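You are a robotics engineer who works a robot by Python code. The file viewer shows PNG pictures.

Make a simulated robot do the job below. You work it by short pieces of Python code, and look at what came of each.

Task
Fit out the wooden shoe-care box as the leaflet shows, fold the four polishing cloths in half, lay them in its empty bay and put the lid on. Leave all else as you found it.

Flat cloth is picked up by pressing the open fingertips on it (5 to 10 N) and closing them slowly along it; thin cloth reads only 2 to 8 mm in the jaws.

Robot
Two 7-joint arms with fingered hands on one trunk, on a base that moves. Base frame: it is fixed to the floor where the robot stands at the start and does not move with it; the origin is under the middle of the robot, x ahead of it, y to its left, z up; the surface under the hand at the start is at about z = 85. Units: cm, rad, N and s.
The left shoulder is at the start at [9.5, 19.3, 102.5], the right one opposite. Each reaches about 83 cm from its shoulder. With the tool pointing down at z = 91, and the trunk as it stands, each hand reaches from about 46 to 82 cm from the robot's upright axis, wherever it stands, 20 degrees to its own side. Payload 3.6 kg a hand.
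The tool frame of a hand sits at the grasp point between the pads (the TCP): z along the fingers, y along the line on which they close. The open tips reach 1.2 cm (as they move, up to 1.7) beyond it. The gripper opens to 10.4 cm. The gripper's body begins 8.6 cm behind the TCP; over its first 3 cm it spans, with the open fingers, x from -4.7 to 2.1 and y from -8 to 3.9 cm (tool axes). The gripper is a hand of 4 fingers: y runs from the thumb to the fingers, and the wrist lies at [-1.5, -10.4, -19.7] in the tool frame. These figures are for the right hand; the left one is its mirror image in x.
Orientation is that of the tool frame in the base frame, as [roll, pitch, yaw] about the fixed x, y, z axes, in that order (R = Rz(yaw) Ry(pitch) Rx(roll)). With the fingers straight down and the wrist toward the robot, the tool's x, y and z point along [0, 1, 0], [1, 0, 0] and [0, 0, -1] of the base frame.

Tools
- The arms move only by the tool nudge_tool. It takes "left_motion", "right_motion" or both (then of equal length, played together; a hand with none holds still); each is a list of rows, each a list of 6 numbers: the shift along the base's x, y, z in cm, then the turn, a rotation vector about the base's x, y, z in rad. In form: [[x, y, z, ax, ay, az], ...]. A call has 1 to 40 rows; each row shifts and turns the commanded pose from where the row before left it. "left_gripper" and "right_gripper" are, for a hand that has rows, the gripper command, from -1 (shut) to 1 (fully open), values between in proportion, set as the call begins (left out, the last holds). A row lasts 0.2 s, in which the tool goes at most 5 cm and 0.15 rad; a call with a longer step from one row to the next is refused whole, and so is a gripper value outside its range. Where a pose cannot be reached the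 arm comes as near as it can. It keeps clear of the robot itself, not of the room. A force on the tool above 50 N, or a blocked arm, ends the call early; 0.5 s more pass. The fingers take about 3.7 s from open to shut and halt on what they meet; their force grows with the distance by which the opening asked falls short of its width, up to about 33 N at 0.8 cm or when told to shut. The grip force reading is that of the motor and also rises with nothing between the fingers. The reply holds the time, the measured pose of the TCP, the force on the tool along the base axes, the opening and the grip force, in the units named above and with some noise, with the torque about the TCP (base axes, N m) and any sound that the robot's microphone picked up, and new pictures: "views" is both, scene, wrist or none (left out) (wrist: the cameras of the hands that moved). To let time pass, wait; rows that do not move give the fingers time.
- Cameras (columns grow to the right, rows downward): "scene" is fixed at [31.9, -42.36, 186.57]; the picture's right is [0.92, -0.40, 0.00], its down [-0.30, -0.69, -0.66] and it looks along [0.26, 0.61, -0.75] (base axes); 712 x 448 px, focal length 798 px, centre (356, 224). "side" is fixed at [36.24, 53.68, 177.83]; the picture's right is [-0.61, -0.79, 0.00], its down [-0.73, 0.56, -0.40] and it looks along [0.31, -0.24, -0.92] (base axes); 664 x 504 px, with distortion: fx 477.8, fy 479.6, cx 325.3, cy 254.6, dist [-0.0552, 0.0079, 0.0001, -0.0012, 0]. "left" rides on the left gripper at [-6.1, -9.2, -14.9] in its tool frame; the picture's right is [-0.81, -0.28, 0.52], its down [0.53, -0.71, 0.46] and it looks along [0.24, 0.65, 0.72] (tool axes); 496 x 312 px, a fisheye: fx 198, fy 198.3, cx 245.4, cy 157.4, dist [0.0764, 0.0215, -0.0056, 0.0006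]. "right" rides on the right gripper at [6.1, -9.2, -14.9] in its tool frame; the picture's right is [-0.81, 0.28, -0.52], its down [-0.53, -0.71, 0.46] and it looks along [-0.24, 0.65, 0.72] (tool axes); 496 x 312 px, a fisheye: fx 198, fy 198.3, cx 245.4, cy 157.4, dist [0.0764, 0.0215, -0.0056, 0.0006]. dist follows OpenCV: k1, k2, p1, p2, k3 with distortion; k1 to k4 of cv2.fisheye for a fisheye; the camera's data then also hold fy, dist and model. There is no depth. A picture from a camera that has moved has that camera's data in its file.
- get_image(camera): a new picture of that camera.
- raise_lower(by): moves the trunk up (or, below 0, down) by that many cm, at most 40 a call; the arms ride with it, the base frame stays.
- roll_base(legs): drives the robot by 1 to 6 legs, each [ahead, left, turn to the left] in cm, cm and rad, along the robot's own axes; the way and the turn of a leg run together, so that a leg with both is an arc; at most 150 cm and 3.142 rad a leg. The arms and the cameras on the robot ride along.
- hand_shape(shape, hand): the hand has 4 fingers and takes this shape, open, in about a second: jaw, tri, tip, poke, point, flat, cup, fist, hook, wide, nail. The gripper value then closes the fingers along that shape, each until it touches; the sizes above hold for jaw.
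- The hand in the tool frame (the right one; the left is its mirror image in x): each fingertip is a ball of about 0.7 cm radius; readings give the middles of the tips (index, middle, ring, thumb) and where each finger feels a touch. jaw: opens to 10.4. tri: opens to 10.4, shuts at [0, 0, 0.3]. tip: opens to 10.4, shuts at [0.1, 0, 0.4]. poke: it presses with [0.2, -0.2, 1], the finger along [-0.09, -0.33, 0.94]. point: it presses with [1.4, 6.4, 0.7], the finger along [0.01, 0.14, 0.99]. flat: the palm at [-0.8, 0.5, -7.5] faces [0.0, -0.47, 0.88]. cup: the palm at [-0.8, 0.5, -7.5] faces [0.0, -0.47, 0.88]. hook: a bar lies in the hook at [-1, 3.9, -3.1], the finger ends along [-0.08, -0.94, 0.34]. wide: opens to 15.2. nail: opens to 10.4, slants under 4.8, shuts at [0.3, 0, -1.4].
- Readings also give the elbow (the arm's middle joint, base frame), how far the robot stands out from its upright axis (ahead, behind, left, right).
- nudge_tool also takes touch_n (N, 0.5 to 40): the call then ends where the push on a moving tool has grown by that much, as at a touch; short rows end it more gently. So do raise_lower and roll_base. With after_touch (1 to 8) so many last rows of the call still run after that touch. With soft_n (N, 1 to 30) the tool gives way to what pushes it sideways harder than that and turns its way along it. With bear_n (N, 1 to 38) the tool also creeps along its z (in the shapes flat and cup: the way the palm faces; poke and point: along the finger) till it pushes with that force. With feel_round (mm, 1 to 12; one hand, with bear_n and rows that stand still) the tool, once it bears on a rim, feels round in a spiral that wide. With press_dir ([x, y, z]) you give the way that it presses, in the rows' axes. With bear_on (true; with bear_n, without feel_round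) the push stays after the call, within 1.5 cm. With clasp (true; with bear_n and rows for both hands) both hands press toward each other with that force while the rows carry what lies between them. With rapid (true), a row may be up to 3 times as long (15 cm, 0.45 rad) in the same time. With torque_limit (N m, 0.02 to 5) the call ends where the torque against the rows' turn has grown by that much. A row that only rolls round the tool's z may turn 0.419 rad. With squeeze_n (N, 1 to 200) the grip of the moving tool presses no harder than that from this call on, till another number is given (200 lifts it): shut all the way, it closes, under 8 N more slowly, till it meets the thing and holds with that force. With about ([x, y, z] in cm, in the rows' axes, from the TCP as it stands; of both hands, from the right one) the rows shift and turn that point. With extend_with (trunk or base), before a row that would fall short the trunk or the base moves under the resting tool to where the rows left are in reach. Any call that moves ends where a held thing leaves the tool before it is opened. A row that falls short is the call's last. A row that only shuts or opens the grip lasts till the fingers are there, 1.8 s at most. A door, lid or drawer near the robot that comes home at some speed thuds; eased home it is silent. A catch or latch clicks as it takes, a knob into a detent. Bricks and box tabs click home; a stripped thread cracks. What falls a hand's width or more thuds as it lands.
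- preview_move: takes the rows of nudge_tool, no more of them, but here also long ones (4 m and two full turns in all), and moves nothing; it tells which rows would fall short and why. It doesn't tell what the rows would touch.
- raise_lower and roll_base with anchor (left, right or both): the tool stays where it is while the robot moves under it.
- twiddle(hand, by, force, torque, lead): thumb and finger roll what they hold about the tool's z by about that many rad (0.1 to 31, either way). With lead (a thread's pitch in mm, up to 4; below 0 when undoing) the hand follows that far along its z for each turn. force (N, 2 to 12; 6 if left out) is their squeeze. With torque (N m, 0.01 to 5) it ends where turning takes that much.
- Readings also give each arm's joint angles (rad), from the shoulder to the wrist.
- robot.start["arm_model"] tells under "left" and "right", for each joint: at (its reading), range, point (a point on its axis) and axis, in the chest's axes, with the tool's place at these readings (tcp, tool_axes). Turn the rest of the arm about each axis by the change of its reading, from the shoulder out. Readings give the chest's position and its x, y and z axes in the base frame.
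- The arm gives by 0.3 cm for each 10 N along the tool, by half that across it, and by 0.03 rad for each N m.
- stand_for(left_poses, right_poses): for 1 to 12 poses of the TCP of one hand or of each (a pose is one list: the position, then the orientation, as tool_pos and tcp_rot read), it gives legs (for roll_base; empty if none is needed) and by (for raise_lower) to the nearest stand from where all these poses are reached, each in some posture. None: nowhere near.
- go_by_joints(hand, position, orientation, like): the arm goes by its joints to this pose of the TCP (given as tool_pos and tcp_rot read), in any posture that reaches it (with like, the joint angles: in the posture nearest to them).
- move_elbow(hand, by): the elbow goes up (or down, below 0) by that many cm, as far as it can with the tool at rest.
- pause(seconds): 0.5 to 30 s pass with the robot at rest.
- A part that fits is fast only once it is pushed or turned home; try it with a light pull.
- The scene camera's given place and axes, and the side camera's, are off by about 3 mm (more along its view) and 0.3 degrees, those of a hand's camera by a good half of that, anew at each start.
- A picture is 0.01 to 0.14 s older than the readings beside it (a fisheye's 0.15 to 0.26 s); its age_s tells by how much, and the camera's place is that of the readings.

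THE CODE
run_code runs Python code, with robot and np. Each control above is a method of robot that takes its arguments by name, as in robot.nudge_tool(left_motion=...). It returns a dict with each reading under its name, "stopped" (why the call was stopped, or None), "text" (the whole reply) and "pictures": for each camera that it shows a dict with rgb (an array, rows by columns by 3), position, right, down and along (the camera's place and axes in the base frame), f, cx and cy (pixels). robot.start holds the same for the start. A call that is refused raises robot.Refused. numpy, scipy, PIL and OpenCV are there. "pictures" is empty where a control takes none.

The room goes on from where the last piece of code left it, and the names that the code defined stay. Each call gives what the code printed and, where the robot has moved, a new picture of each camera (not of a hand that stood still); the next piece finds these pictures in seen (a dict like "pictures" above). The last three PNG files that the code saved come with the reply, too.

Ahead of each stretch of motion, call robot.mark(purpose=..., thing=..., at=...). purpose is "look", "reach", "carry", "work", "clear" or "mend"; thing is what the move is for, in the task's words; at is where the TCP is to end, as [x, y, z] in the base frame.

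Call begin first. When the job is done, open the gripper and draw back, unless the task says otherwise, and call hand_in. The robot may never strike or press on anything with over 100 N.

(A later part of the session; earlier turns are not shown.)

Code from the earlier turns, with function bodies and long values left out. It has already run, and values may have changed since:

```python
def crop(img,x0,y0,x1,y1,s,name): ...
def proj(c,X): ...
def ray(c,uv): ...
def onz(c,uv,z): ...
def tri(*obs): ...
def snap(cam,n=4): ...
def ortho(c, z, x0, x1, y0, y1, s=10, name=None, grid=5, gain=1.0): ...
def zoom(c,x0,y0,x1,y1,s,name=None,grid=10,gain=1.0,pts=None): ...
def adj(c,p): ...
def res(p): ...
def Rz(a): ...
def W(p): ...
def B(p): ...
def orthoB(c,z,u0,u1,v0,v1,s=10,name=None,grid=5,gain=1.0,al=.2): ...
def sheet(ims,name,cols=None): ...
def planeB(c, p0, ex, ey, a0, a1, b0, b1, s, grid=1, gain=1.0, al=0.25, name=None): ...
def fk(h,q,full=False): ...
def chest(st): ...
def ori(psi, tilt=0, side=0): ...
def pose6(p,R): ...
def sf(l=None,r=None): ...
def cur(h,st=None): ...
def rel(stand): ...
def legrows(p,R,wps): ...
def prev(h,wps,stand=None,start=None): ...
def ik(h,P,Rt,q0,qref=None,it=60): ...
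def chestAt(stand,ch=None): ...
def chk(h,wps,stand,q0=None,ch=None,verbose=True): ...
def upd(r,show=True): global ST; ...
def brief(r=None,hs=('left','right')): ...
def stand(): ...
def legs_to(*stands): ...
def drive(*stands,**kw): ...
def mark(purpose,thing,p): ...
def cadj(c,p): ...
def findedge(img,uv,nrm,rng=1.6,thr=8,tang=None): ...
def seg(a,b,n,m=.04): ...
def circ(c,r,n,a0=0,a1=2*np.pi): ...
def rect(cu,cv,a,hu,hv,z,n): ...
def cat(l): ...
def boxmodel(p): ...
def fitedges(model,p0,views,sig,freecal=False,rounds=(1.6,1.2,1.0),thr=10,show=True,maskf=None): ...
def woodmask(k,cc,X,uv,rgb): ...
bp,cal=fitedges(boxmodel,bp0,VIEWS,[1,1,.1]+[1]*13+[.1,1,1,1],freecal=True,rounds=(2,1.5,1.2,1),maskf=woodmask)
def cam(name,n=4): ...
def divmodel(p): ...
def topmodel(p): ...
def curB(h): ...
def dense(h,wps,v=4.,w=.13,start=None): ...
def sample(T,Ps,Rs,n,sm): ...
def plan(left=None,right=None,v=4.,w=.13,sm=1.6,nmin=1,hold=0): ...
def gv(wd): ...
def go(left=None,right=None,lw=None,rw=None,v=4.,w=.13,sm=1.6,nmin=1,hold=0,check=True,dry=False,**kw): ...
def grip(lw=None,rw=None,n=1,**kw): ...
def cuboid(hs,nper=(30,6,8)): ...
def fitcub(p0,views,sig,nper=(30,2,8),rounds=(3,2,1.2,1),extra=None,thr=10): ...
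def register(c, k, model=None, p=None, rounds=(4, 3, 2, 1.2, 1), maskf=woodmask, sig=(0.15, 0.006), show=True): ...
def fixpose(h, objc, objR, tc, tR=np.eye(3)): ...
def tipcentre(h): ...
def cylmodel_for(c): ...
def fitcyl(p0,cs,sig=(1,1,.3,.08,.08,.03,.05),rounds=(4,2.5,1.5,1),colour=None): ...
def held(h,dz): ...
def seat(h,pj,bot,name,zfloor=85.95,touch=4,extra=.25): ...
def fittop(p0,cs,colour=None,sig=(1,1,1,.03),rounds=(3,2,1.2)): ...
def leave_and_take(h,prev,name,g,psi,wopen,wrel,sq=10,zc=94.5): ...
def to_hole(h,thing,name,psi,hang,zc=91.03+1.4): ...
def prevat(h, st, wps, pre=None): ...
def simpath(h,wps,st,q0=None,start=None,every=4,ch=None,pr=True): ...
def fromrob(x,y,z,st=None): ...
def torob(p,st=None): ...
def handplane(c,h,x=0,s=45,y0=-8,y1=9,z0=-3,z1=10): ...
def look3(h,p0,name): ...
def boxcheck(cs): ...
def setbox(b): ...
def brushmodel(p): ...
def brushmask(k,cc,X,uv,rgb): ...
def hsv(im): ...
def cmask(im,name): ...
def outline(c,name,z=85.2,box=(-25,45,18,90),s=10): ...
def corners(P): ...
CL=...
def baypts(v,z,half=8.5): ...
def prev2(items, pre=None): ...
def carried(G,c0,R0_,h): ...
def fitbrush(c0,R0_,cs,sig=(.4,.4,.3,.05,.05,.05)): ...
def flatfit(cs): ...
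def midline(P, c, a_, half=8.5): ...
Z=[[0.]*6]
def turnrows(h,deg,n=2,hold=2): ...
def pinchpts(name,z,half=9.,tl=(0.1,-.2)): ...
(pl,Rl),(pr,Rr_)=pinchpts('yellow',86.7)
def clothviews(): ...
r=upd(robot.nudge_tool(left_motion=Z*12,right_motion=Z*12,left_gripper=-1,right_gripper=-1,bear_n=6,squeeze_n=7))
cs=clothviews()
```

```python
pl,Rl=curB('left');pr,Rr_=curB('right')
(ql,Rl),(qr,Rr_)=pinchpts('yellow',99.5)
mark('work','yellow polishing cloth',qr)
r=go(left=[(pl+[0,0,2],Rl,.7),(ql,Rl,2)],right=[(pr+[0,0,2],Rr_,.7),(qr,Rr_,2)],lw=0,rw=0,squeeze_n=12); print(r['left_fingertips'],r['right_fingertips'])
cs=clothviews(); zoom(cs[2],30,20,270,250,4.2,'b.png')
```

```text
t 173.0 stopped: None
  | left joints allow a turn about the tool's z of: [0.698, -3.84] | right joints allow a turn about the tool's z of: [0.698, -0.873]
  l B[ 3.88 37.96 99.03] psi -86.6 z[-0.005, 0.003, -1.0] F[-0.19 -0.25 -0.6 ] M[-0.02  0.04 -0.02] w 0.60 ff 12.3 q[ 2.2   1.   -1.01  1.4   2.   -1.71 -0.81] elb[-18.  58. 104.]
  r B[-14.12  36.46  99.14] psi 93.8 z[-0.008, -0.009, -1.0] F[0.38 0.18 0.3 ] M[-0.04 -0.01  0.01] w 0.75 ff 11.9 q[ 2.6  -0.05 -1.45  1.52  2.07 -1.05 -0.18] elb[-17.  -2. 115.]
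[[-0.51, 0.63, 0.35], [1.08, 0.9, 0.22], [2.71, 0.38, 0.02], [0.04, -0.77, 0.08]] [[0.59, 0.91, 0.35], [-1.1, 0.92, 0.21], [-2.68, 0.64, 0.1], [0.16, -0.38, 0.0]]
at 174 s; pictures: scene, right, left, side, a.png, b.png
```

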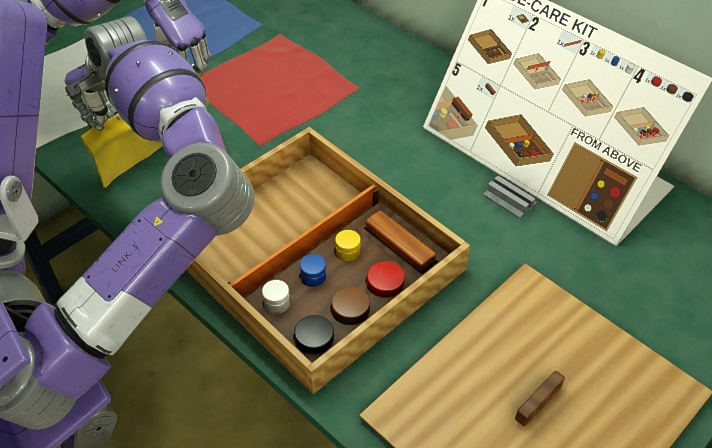

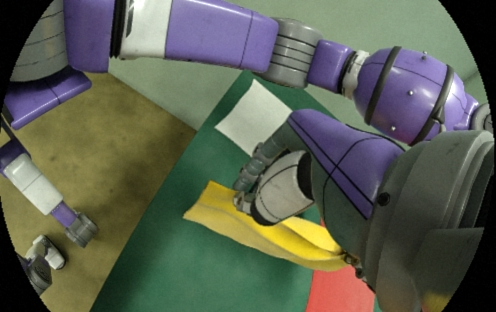

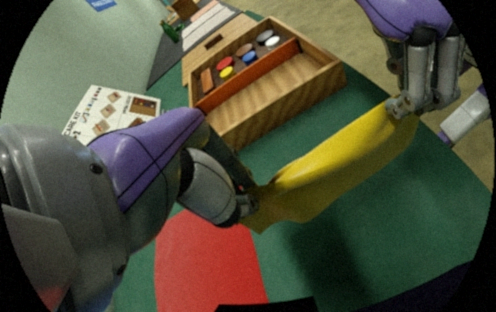

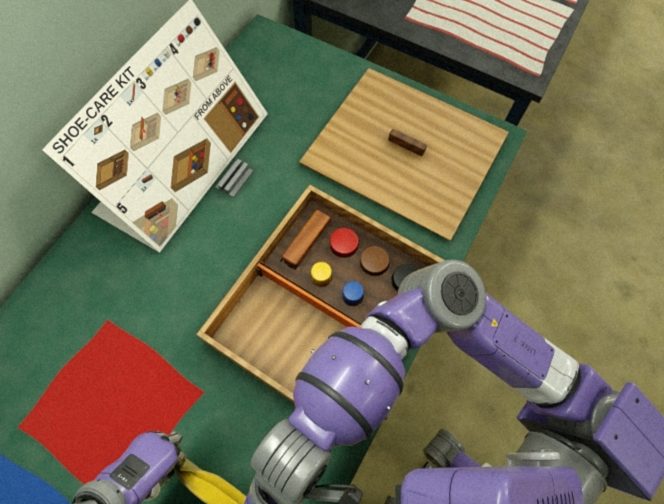

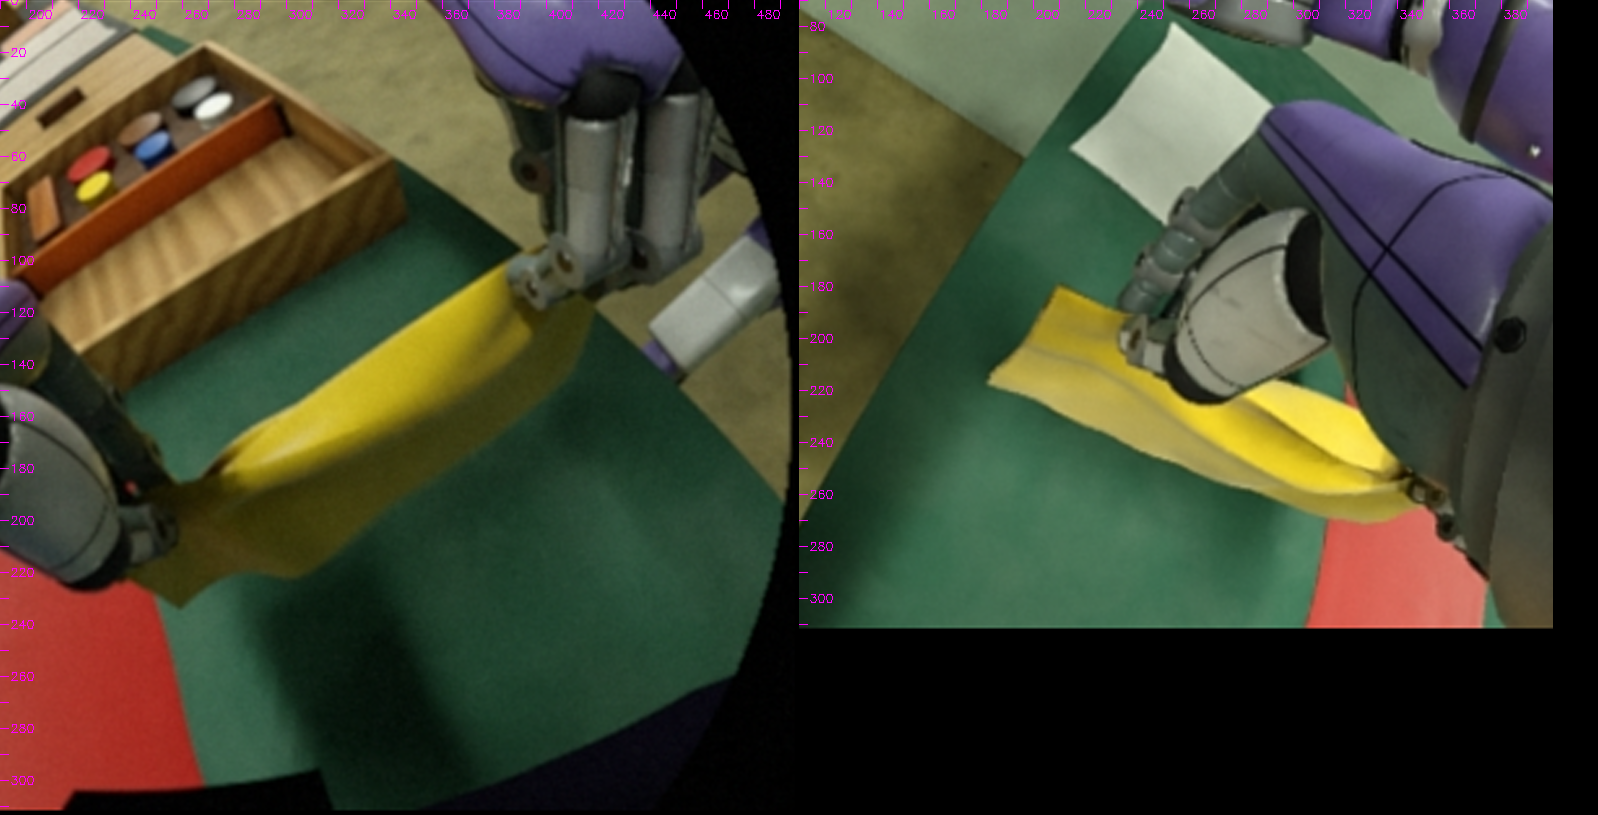

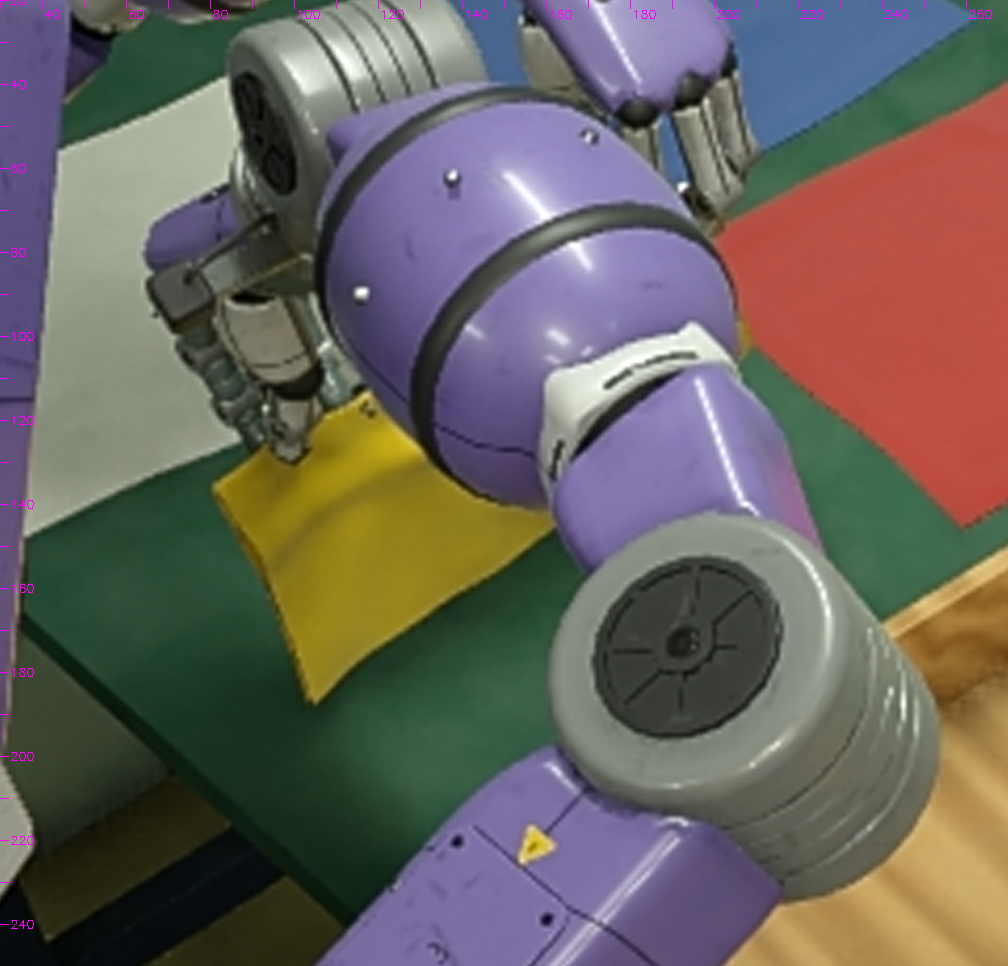

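```python
def hangview(cs,name='a.png',s=22,z0=84,z1=102,ext=7):
    pl,_=curB('left');pr,_=curB('right'); d=pl-pr; d[2]=0; L=np.linalg.norm(d); d/=L; m=(pl+pr)/2; m[2]=0
    sheet([planeB(c,m,d,[0,0,1],-L/2-ext,L/2+ext,z0,z1,s,grid=2,gain=1.3,al=.18) for c in cs],name,2)
hangview(cs)
print(B(tri((cs[2],(104.5,187.5)),(cs[1],(183.5,217)))[0]),B(tri((cs[2],(81,135.5)),(cs[1],(210.5,180)))[0]))
sheet([zoom(cs[3],150,420,290,504,6),zoom(cs[2],70,110,170,200,8,gain=1.2)],'b.png')
```

```text
[-16.39  35.88  86.18] [-17.31  36.21  98.7 ]
at 174 s; pictures: a.png, b.png
```

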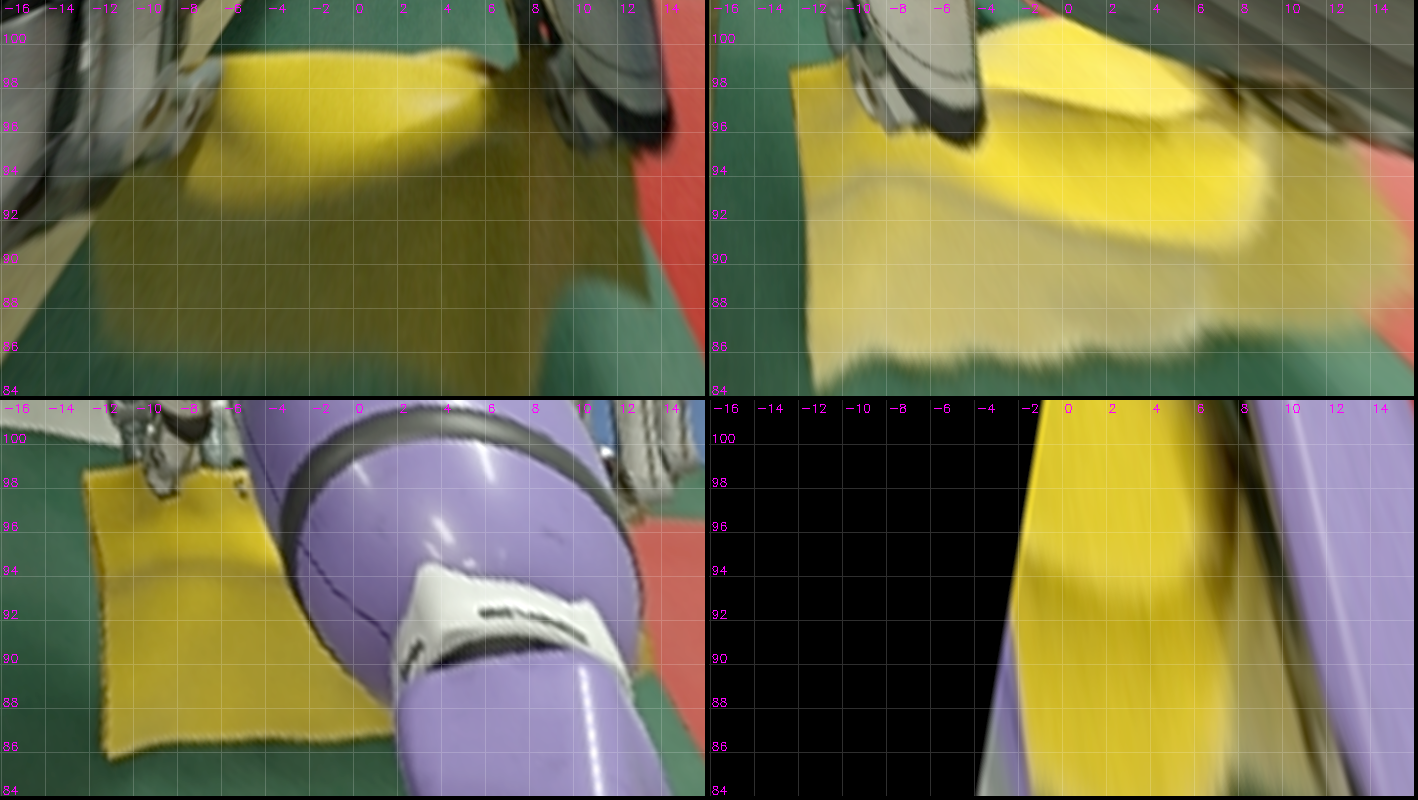

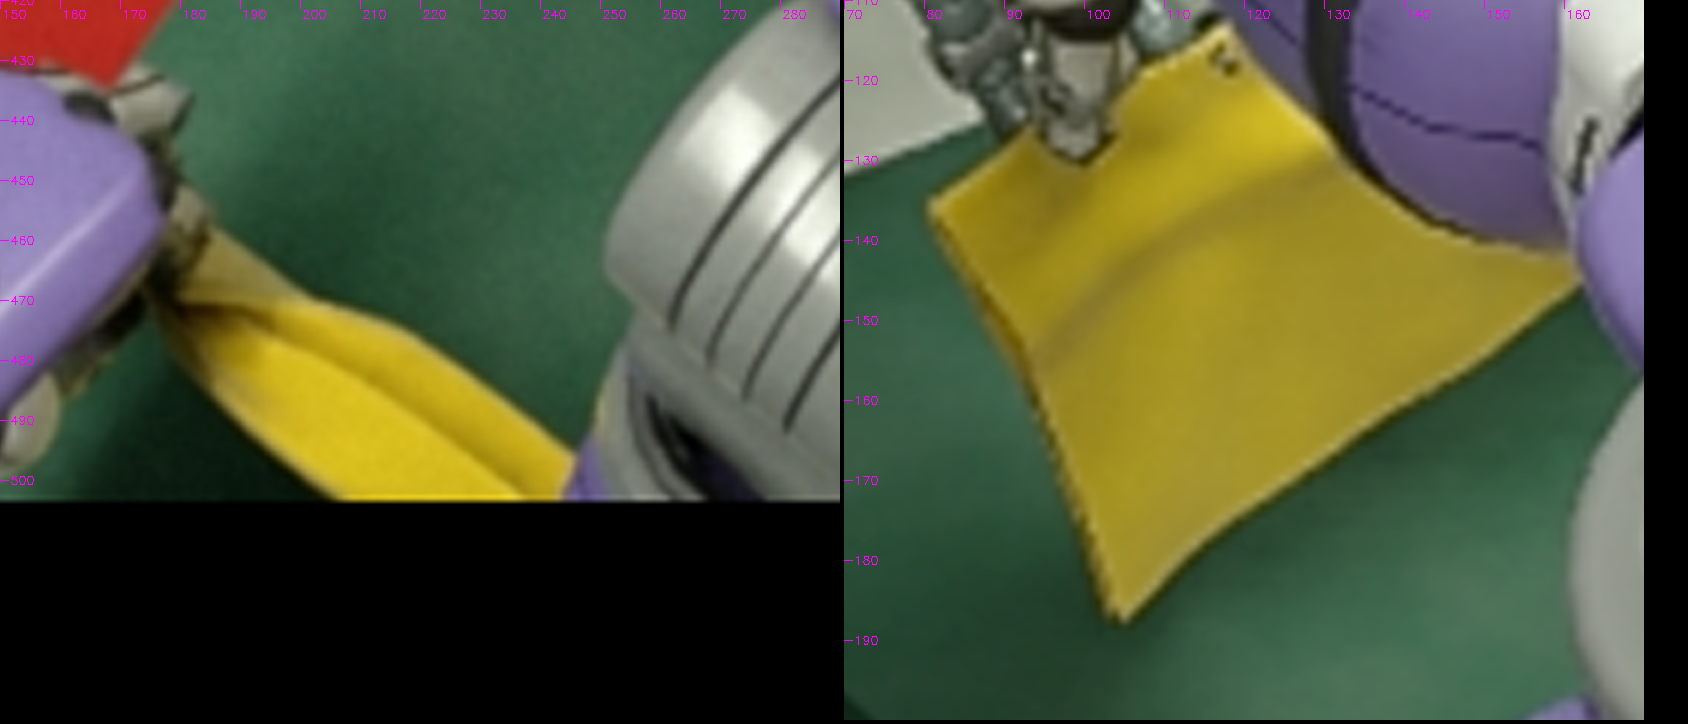

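```python
def bay(v,z,tl=0,tr=0,half=9.,du=0):
    M=Rz(bp[2]); o=np.r_[bp[:2],0]; a_=np.degrees(bp[2])
    return (o+M@[half+du,v,z],ori(a_-90,tl)),(o+M@[-half+du,v,z],ori(a_+90,tr))
def go2(wps,**kw):
    # wps: list of ((pl,Rl),(pr,Rr),speed); both hands keep step with each other
    v=kw.pop('v',4.); w=kw.pop('w',.13); sm=kw.pop('sm',1.6); hold=kw.pop('hold',0); dry=kw.pop('dry',False); nmin=kw.pop('nmin',1)
    dl=dense('left',[(x[0][0],x[0][1])+tuple(x[2:]) for x in wps],v,w); dr=dense('right',[(x[1][0],x[1][1])+tuple(x[2:]) for x in wps],v,w)
    T=np.r_[0,np.cumsum(np.maximum(np.diff(dl[0]),np.diff(dr[0])))]; n=max(nmin,int(np.ceil(T[-1]+sm)))
    m=dict(left_motion=sample(T,dl[1],dl[2],n,sm)+Z*hold,right_motion=sample(T,dr[1],dr[2],n,sm)+Z*hold)
    o=robot.preview_move(**m); ok='every row is in reach' in o['text']
    if dry or not ok:
        print('PREVIEW',n,'rows:',' || '.join(x[:300] for x in o['text'].split('\n') if 'fingertips' not in x))
        if dry: return
        raise RuntimeError('not in reach')
    for k,h in(('lw','left'),('rw','right')):
        if k in kw: kw[h+'_gripper']=gv(kw.pop(k))
    r=robot.nudge_tool(**m,**kw); upd(r,False); brief(r); return r
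def laypath(v0,zf,vend,zend,L=12.5):
    prof=[(12.5,0.3),(11.5,2.2),(10,4.8),(8,7.4),(6,9.5),(4,11.1),(2,12.3)]; out=[]
    for h,d in prof:
        z=zf+h+.1; s_=d/12.3
        if z<zend: z=zend
        out.append((*bay(v0-(v0-vend)*s_,z,8+22*s_,-12*s_),1.5))
    return out
(ql,Rl),(qr,Rr_)=bay(16.9,100.2,8,0)
pl,Rl0=curB('left');pr,Rr0=curB('right')
wp=[((pl+[1,-4,5.3],Rl0),(pr+[1,-4,5.3],Rr0),2.5),(*bay(19,104.8,4,0),2.5),(*bay(16.9,104,6,0),1.5),(*bay(16.9,100.2,8,0),1.5)]
go2(wp+laypath(16.9,85.9,5.0,88.0),dry=True)
mark('carry','yellow polishing cloth',bay(5,88)[1][0])
r=go2(wp)
cs=clothviews(); hangview(cs,'b.png',z0=84,z1=103)
```

```text
PREVIEW 27 rows: every row is in reach
t 177.9 stopped: None
  | left joints allow a turn about the tool's z of: [0.524, -3.142] | right joints allow a turn about the tool's z of: [3.142, -1.745]
  l B[  9.27  17.27 100.21] psi -89.3 z[0.002, -0.137, -0.991] F[-0.47  0.17  0.  ] M[-0.02 -0.03  0.04] w 0.60 ff 11.9 q[ 2.24  0.52 -1.04  1.13  1.91 -1.5  -0.72] elb[-11.  45. 105.]
  r B[ -8.69  17.09 100.2 ] psi 90.3 z[0.003, -0.004, -1.0] F[ 0.25 -0.19  0.2 ] M[0.   0.01 0.03] w 0.75 ff 11.9 q[ 2.5   0.47 -1.39  1.73  2.13 -1.24 -0.41] elb[-20. -18. 112.]
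at 178 s; pictures: scene, right, left, side, a.png, b.png
```

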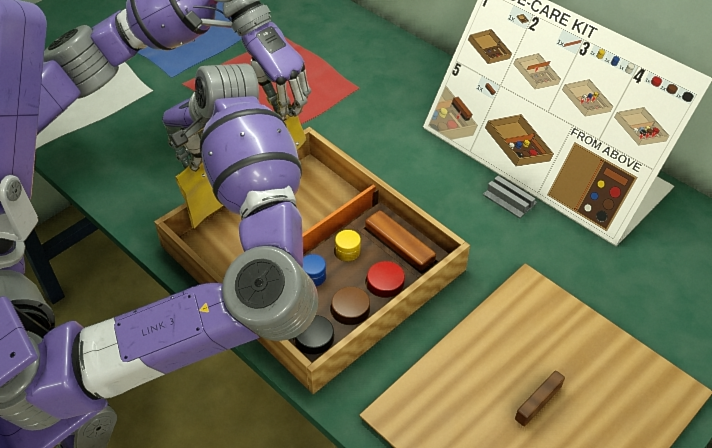

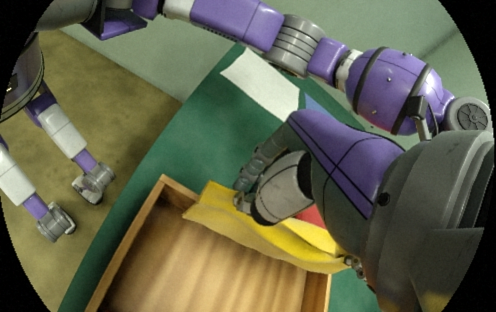

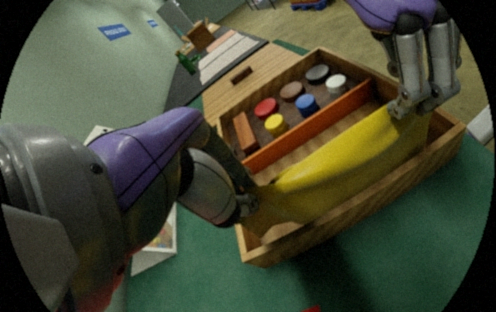

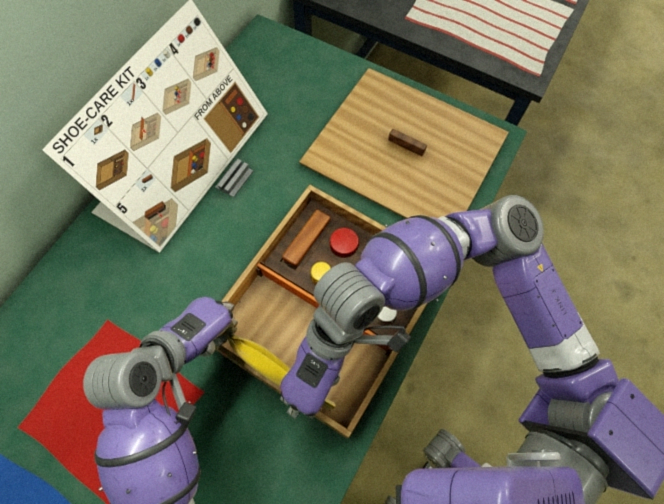

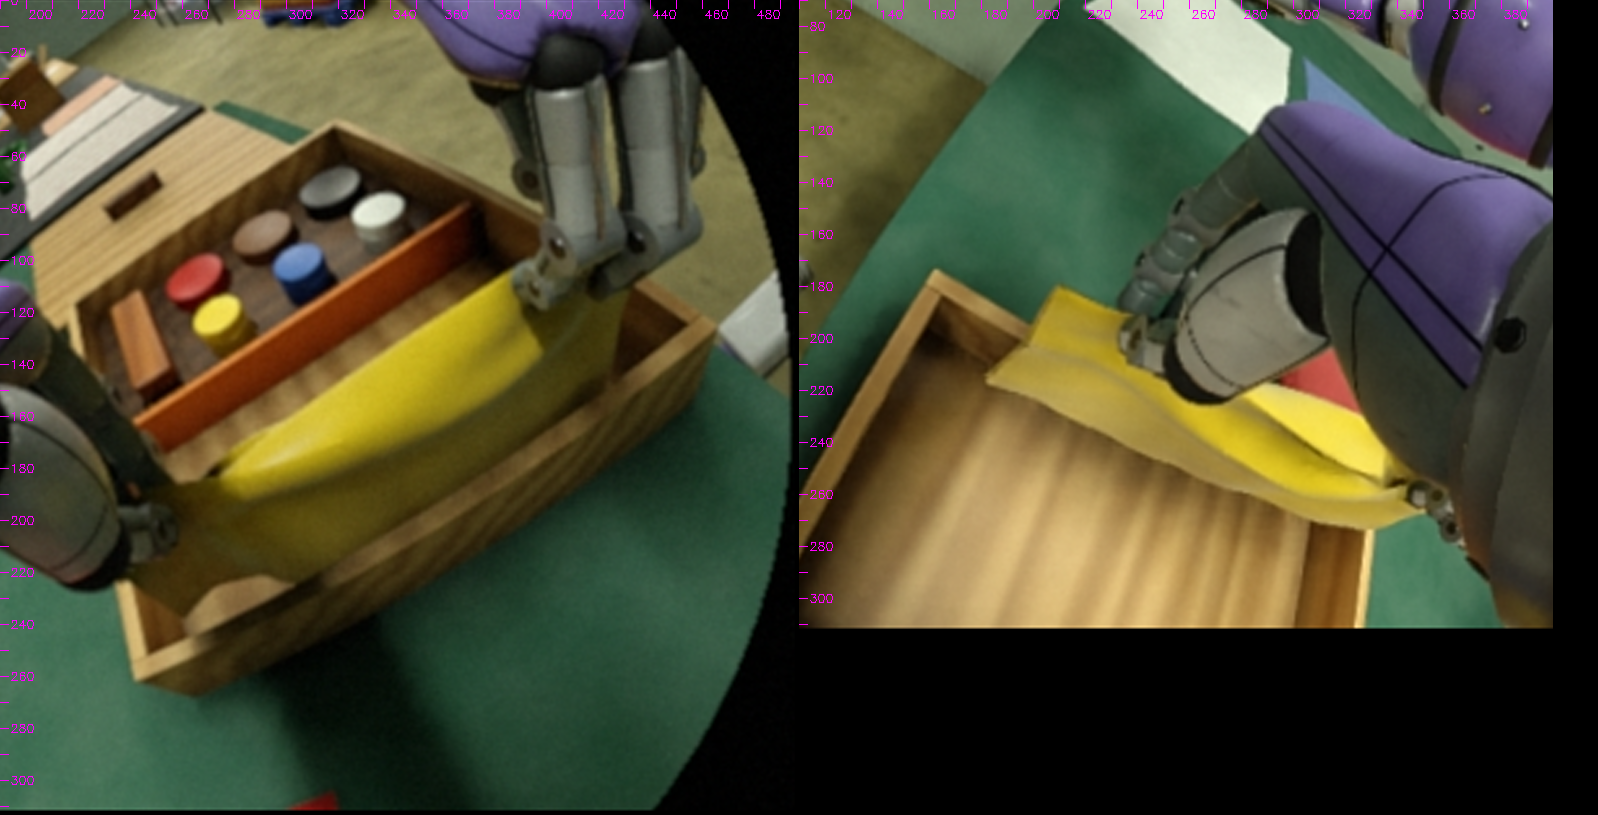

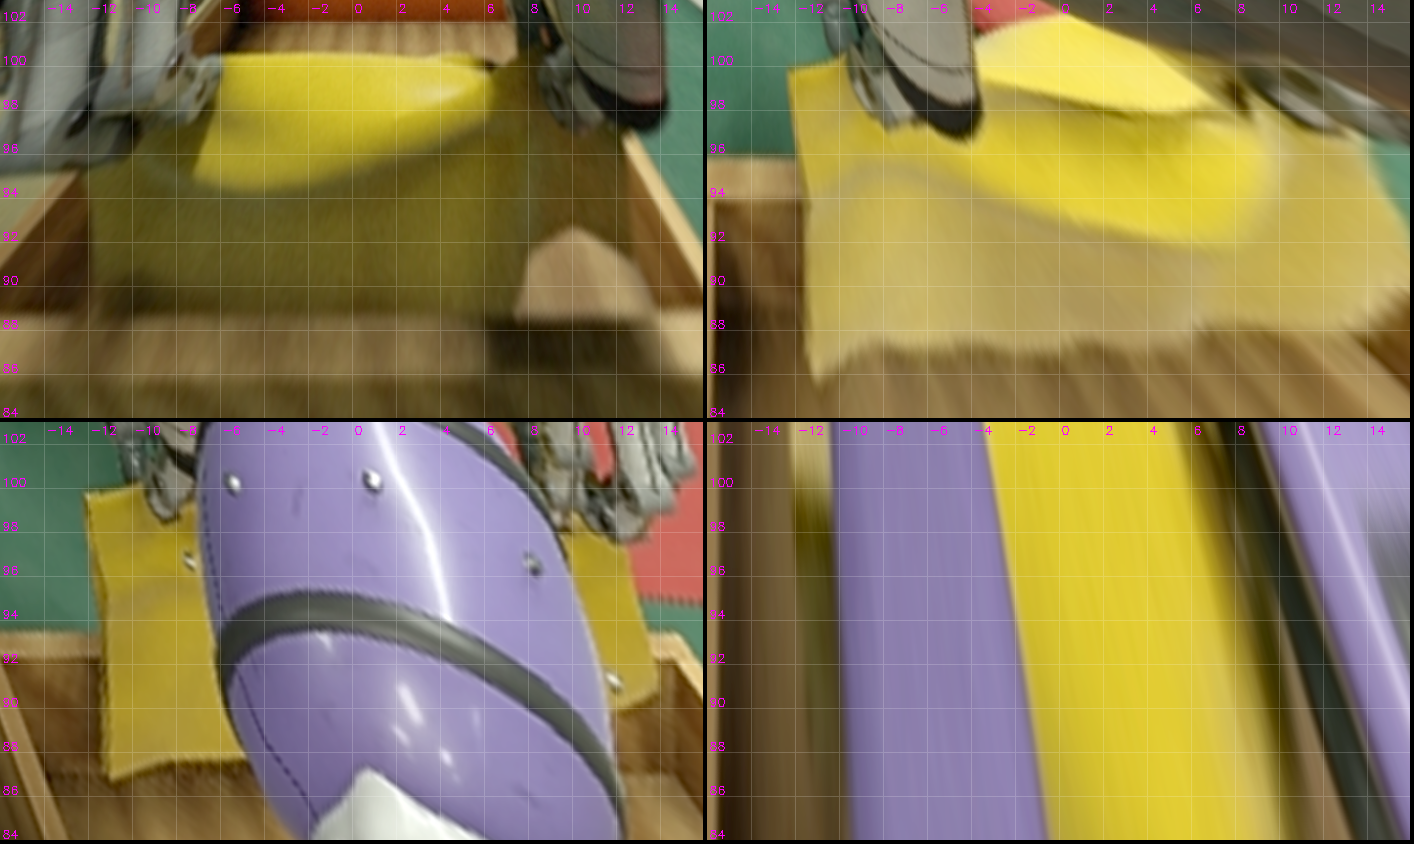

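```python
def laypath(v0,zf,vend,zend,Ll=12.5,Lr=12.5):
    prof=[(12.5,0.3),(11.5,2.2),(10,4.8),(8,7.4),(6,9.5),(4,11.1),(2,12.3)]; out=[]
    for h,d in prof:
        s_=d/12.3; v=v0-(v0-vend)*s_
        l=bay(v,max(zend,zf+h*Ll/12.5+.2),8+22*s_,-12*s_)[0]; r_=bay(v,max(zend,zf+h*Lr/12.5+.2),8+22*s_,-12*s_)[1]
        out.append((l,r_,1.5))
    return out
mark('work','yellow polishing cloth',bay(5,88)[1][0])
r=go2(laypath(16.9,85.9,4.9,88.0,10.6,12.5),w=.1,touch_n=None) if False else go2(laypath(16.9,85.9,4.9,88.0,10.6,12.5),w=.1)
cs=clothviews()
def bayview(cs,z=86.5,name='b.png'): sheet([orthoB(c,z,-17,18,-1,21,22,grid=2,al=.15,gain=1.2) for c in cs],name,len(cs))
bayview([cs[0],cs[1],cs[3]])
```

```text
t 181.7 stopped: None
  | left joints allow a turn about the tool's z of: [0.698, -3.316] | right joints allow a turn about the tool's z of: [3.491, -2.618]
  l B[ 9.37  5.23 87.97] psi -89.3 z[0.0, -0.5, -0.866] F[-0.44 -0.05 -0.1 ] M[-0.01 -0.02 -0.02] w 0.60 ff 11.9 q[ 1.82  0.4  -0.95  1.21  1.93 -1.03 -0.93] elb[-11.  42.  93.]
  r B[-8.64  5.09 88.06] psi 90.3 z[0.001, -0.206, -0.979] F[ 0.5  -0.39  0.7 ] M[0.04 0.02 0.02] w 0.57 ff 11.5 q[ 2.34  0.73 -1.52  1.91  1.94 -1.29 -0.56] elb[-24. -24. 106.]
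at 182 s; pictures: scene, right, left, side, a.png, b.png
```

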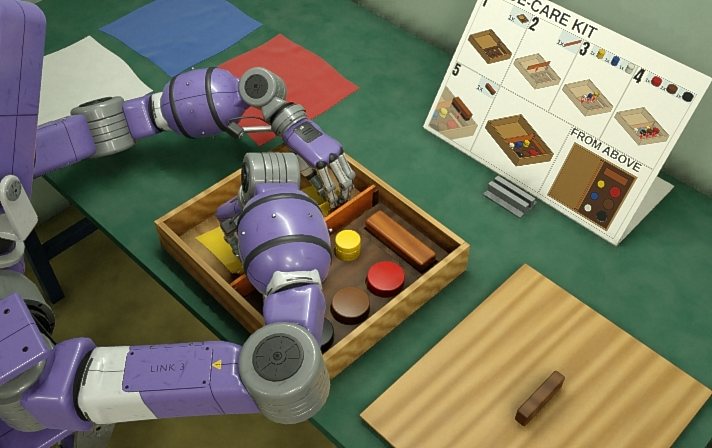

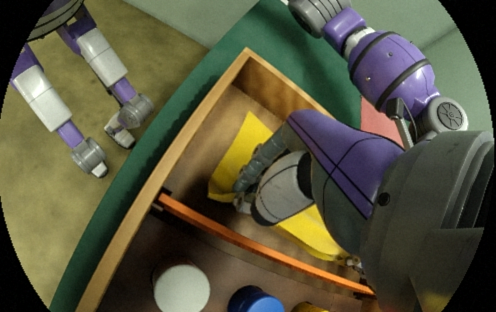

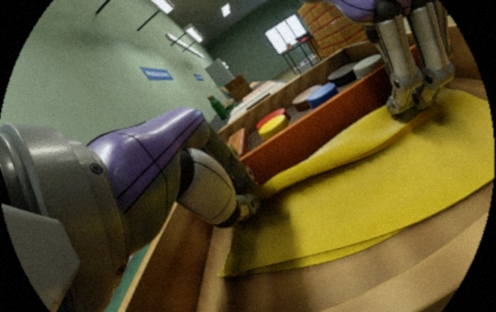

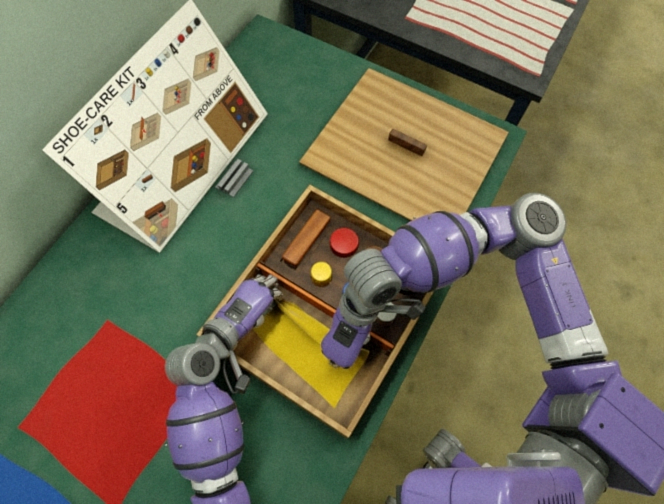

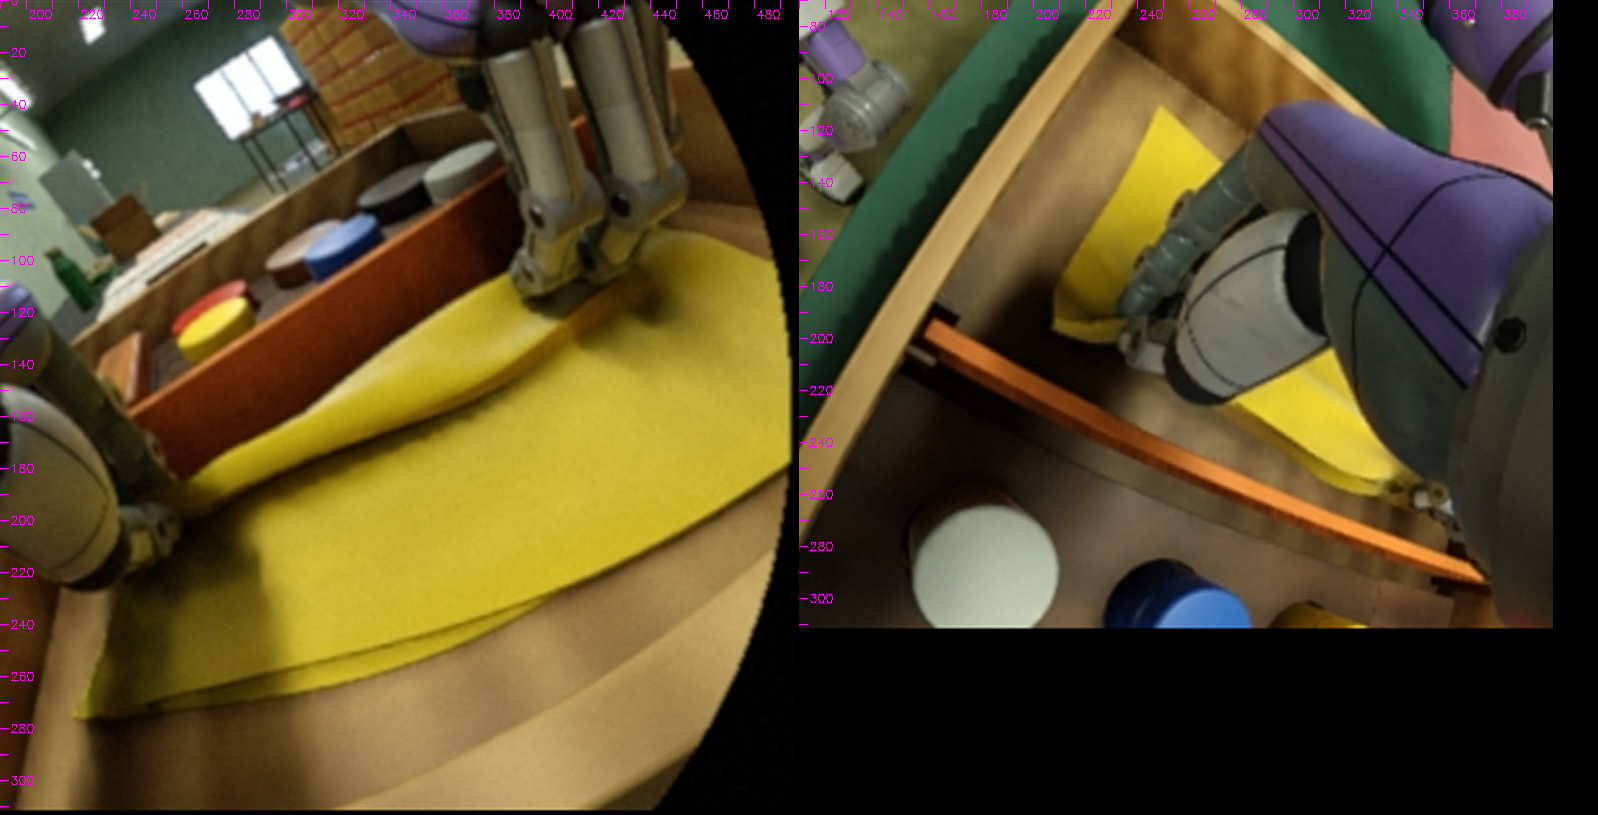

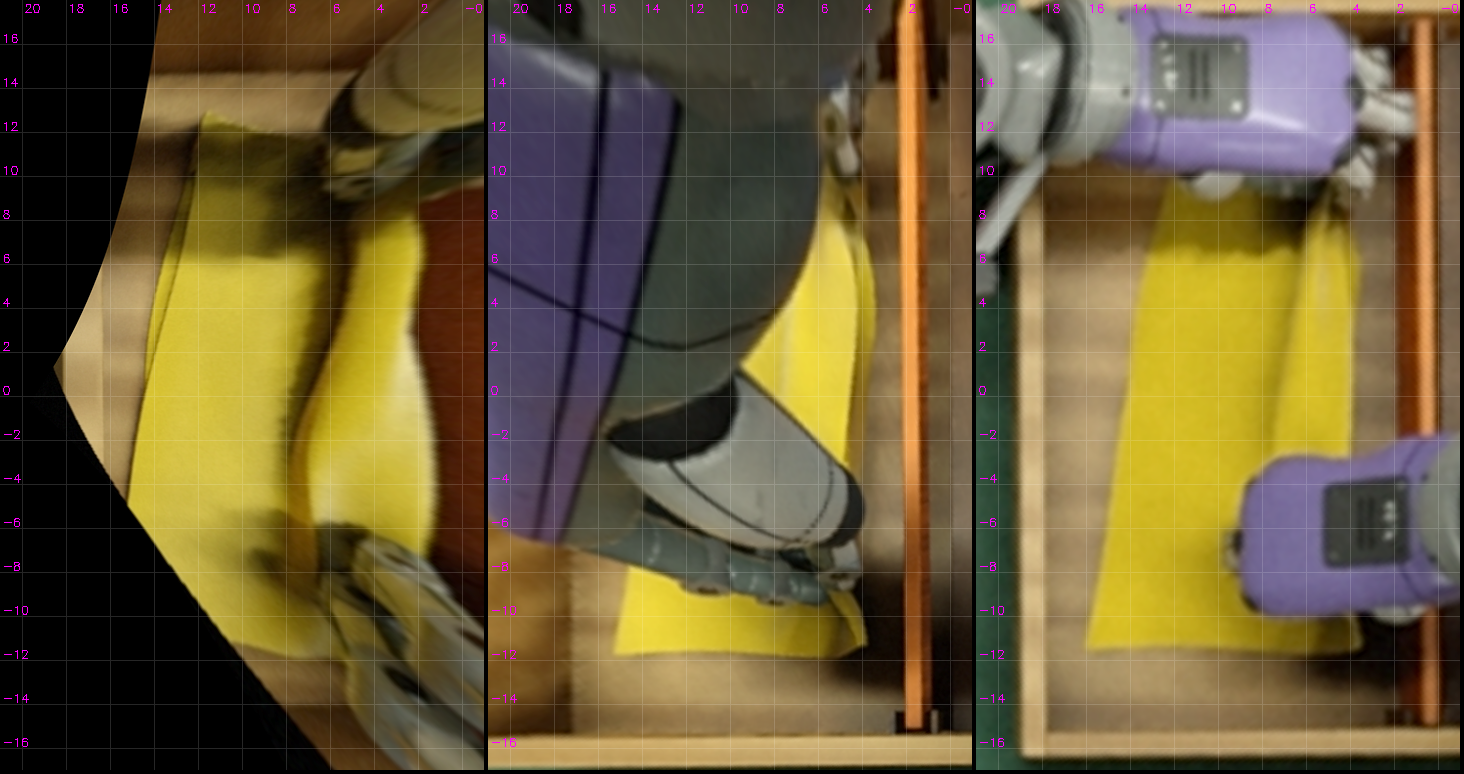

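```python
brief()
cs=clothviews(); bayview([cs[0],cs[1],cs[3]],86.5,'b.png')
sheet([zoom(cs[2],0,0,712,448,1.4),zoom(cs[3],0,0,664,504,1.4)],'c.png')
```

```text
t 181.7 stopped: None
  | left joints allow a turn about the tool's z of: [0.698, -3.316] | right joints allow a turn about the tool's z of: [3.491, -2.618]
  l B[ 9.37  5.23 87.97] psi -89.3 z[0.0, -0.5, -0.866] F[-0.44 -0.05 -0.1 ] M[-0.01 -0.02 -0.02] w 0.60 ff 11.9 q[ 1.82  0.4  -0.95  1.21  1.93 -1.03 -0.93] elb[-11.  42.  93.]
  r B[-8.64  5.09 88.06] psi 90.3 z[0.001, -0.206, -0.979] F[ 0.5  -0.39  0.7 ] M[0.04 0.02 0.02] w 0.57 ff 11.5 q[ 2.34  0.73 -1.52  1.91  1.94 -1.29 -0.56] elb[-24. -24. 106.]
at 182 s; pictures: a.png, b.png, c.png
```

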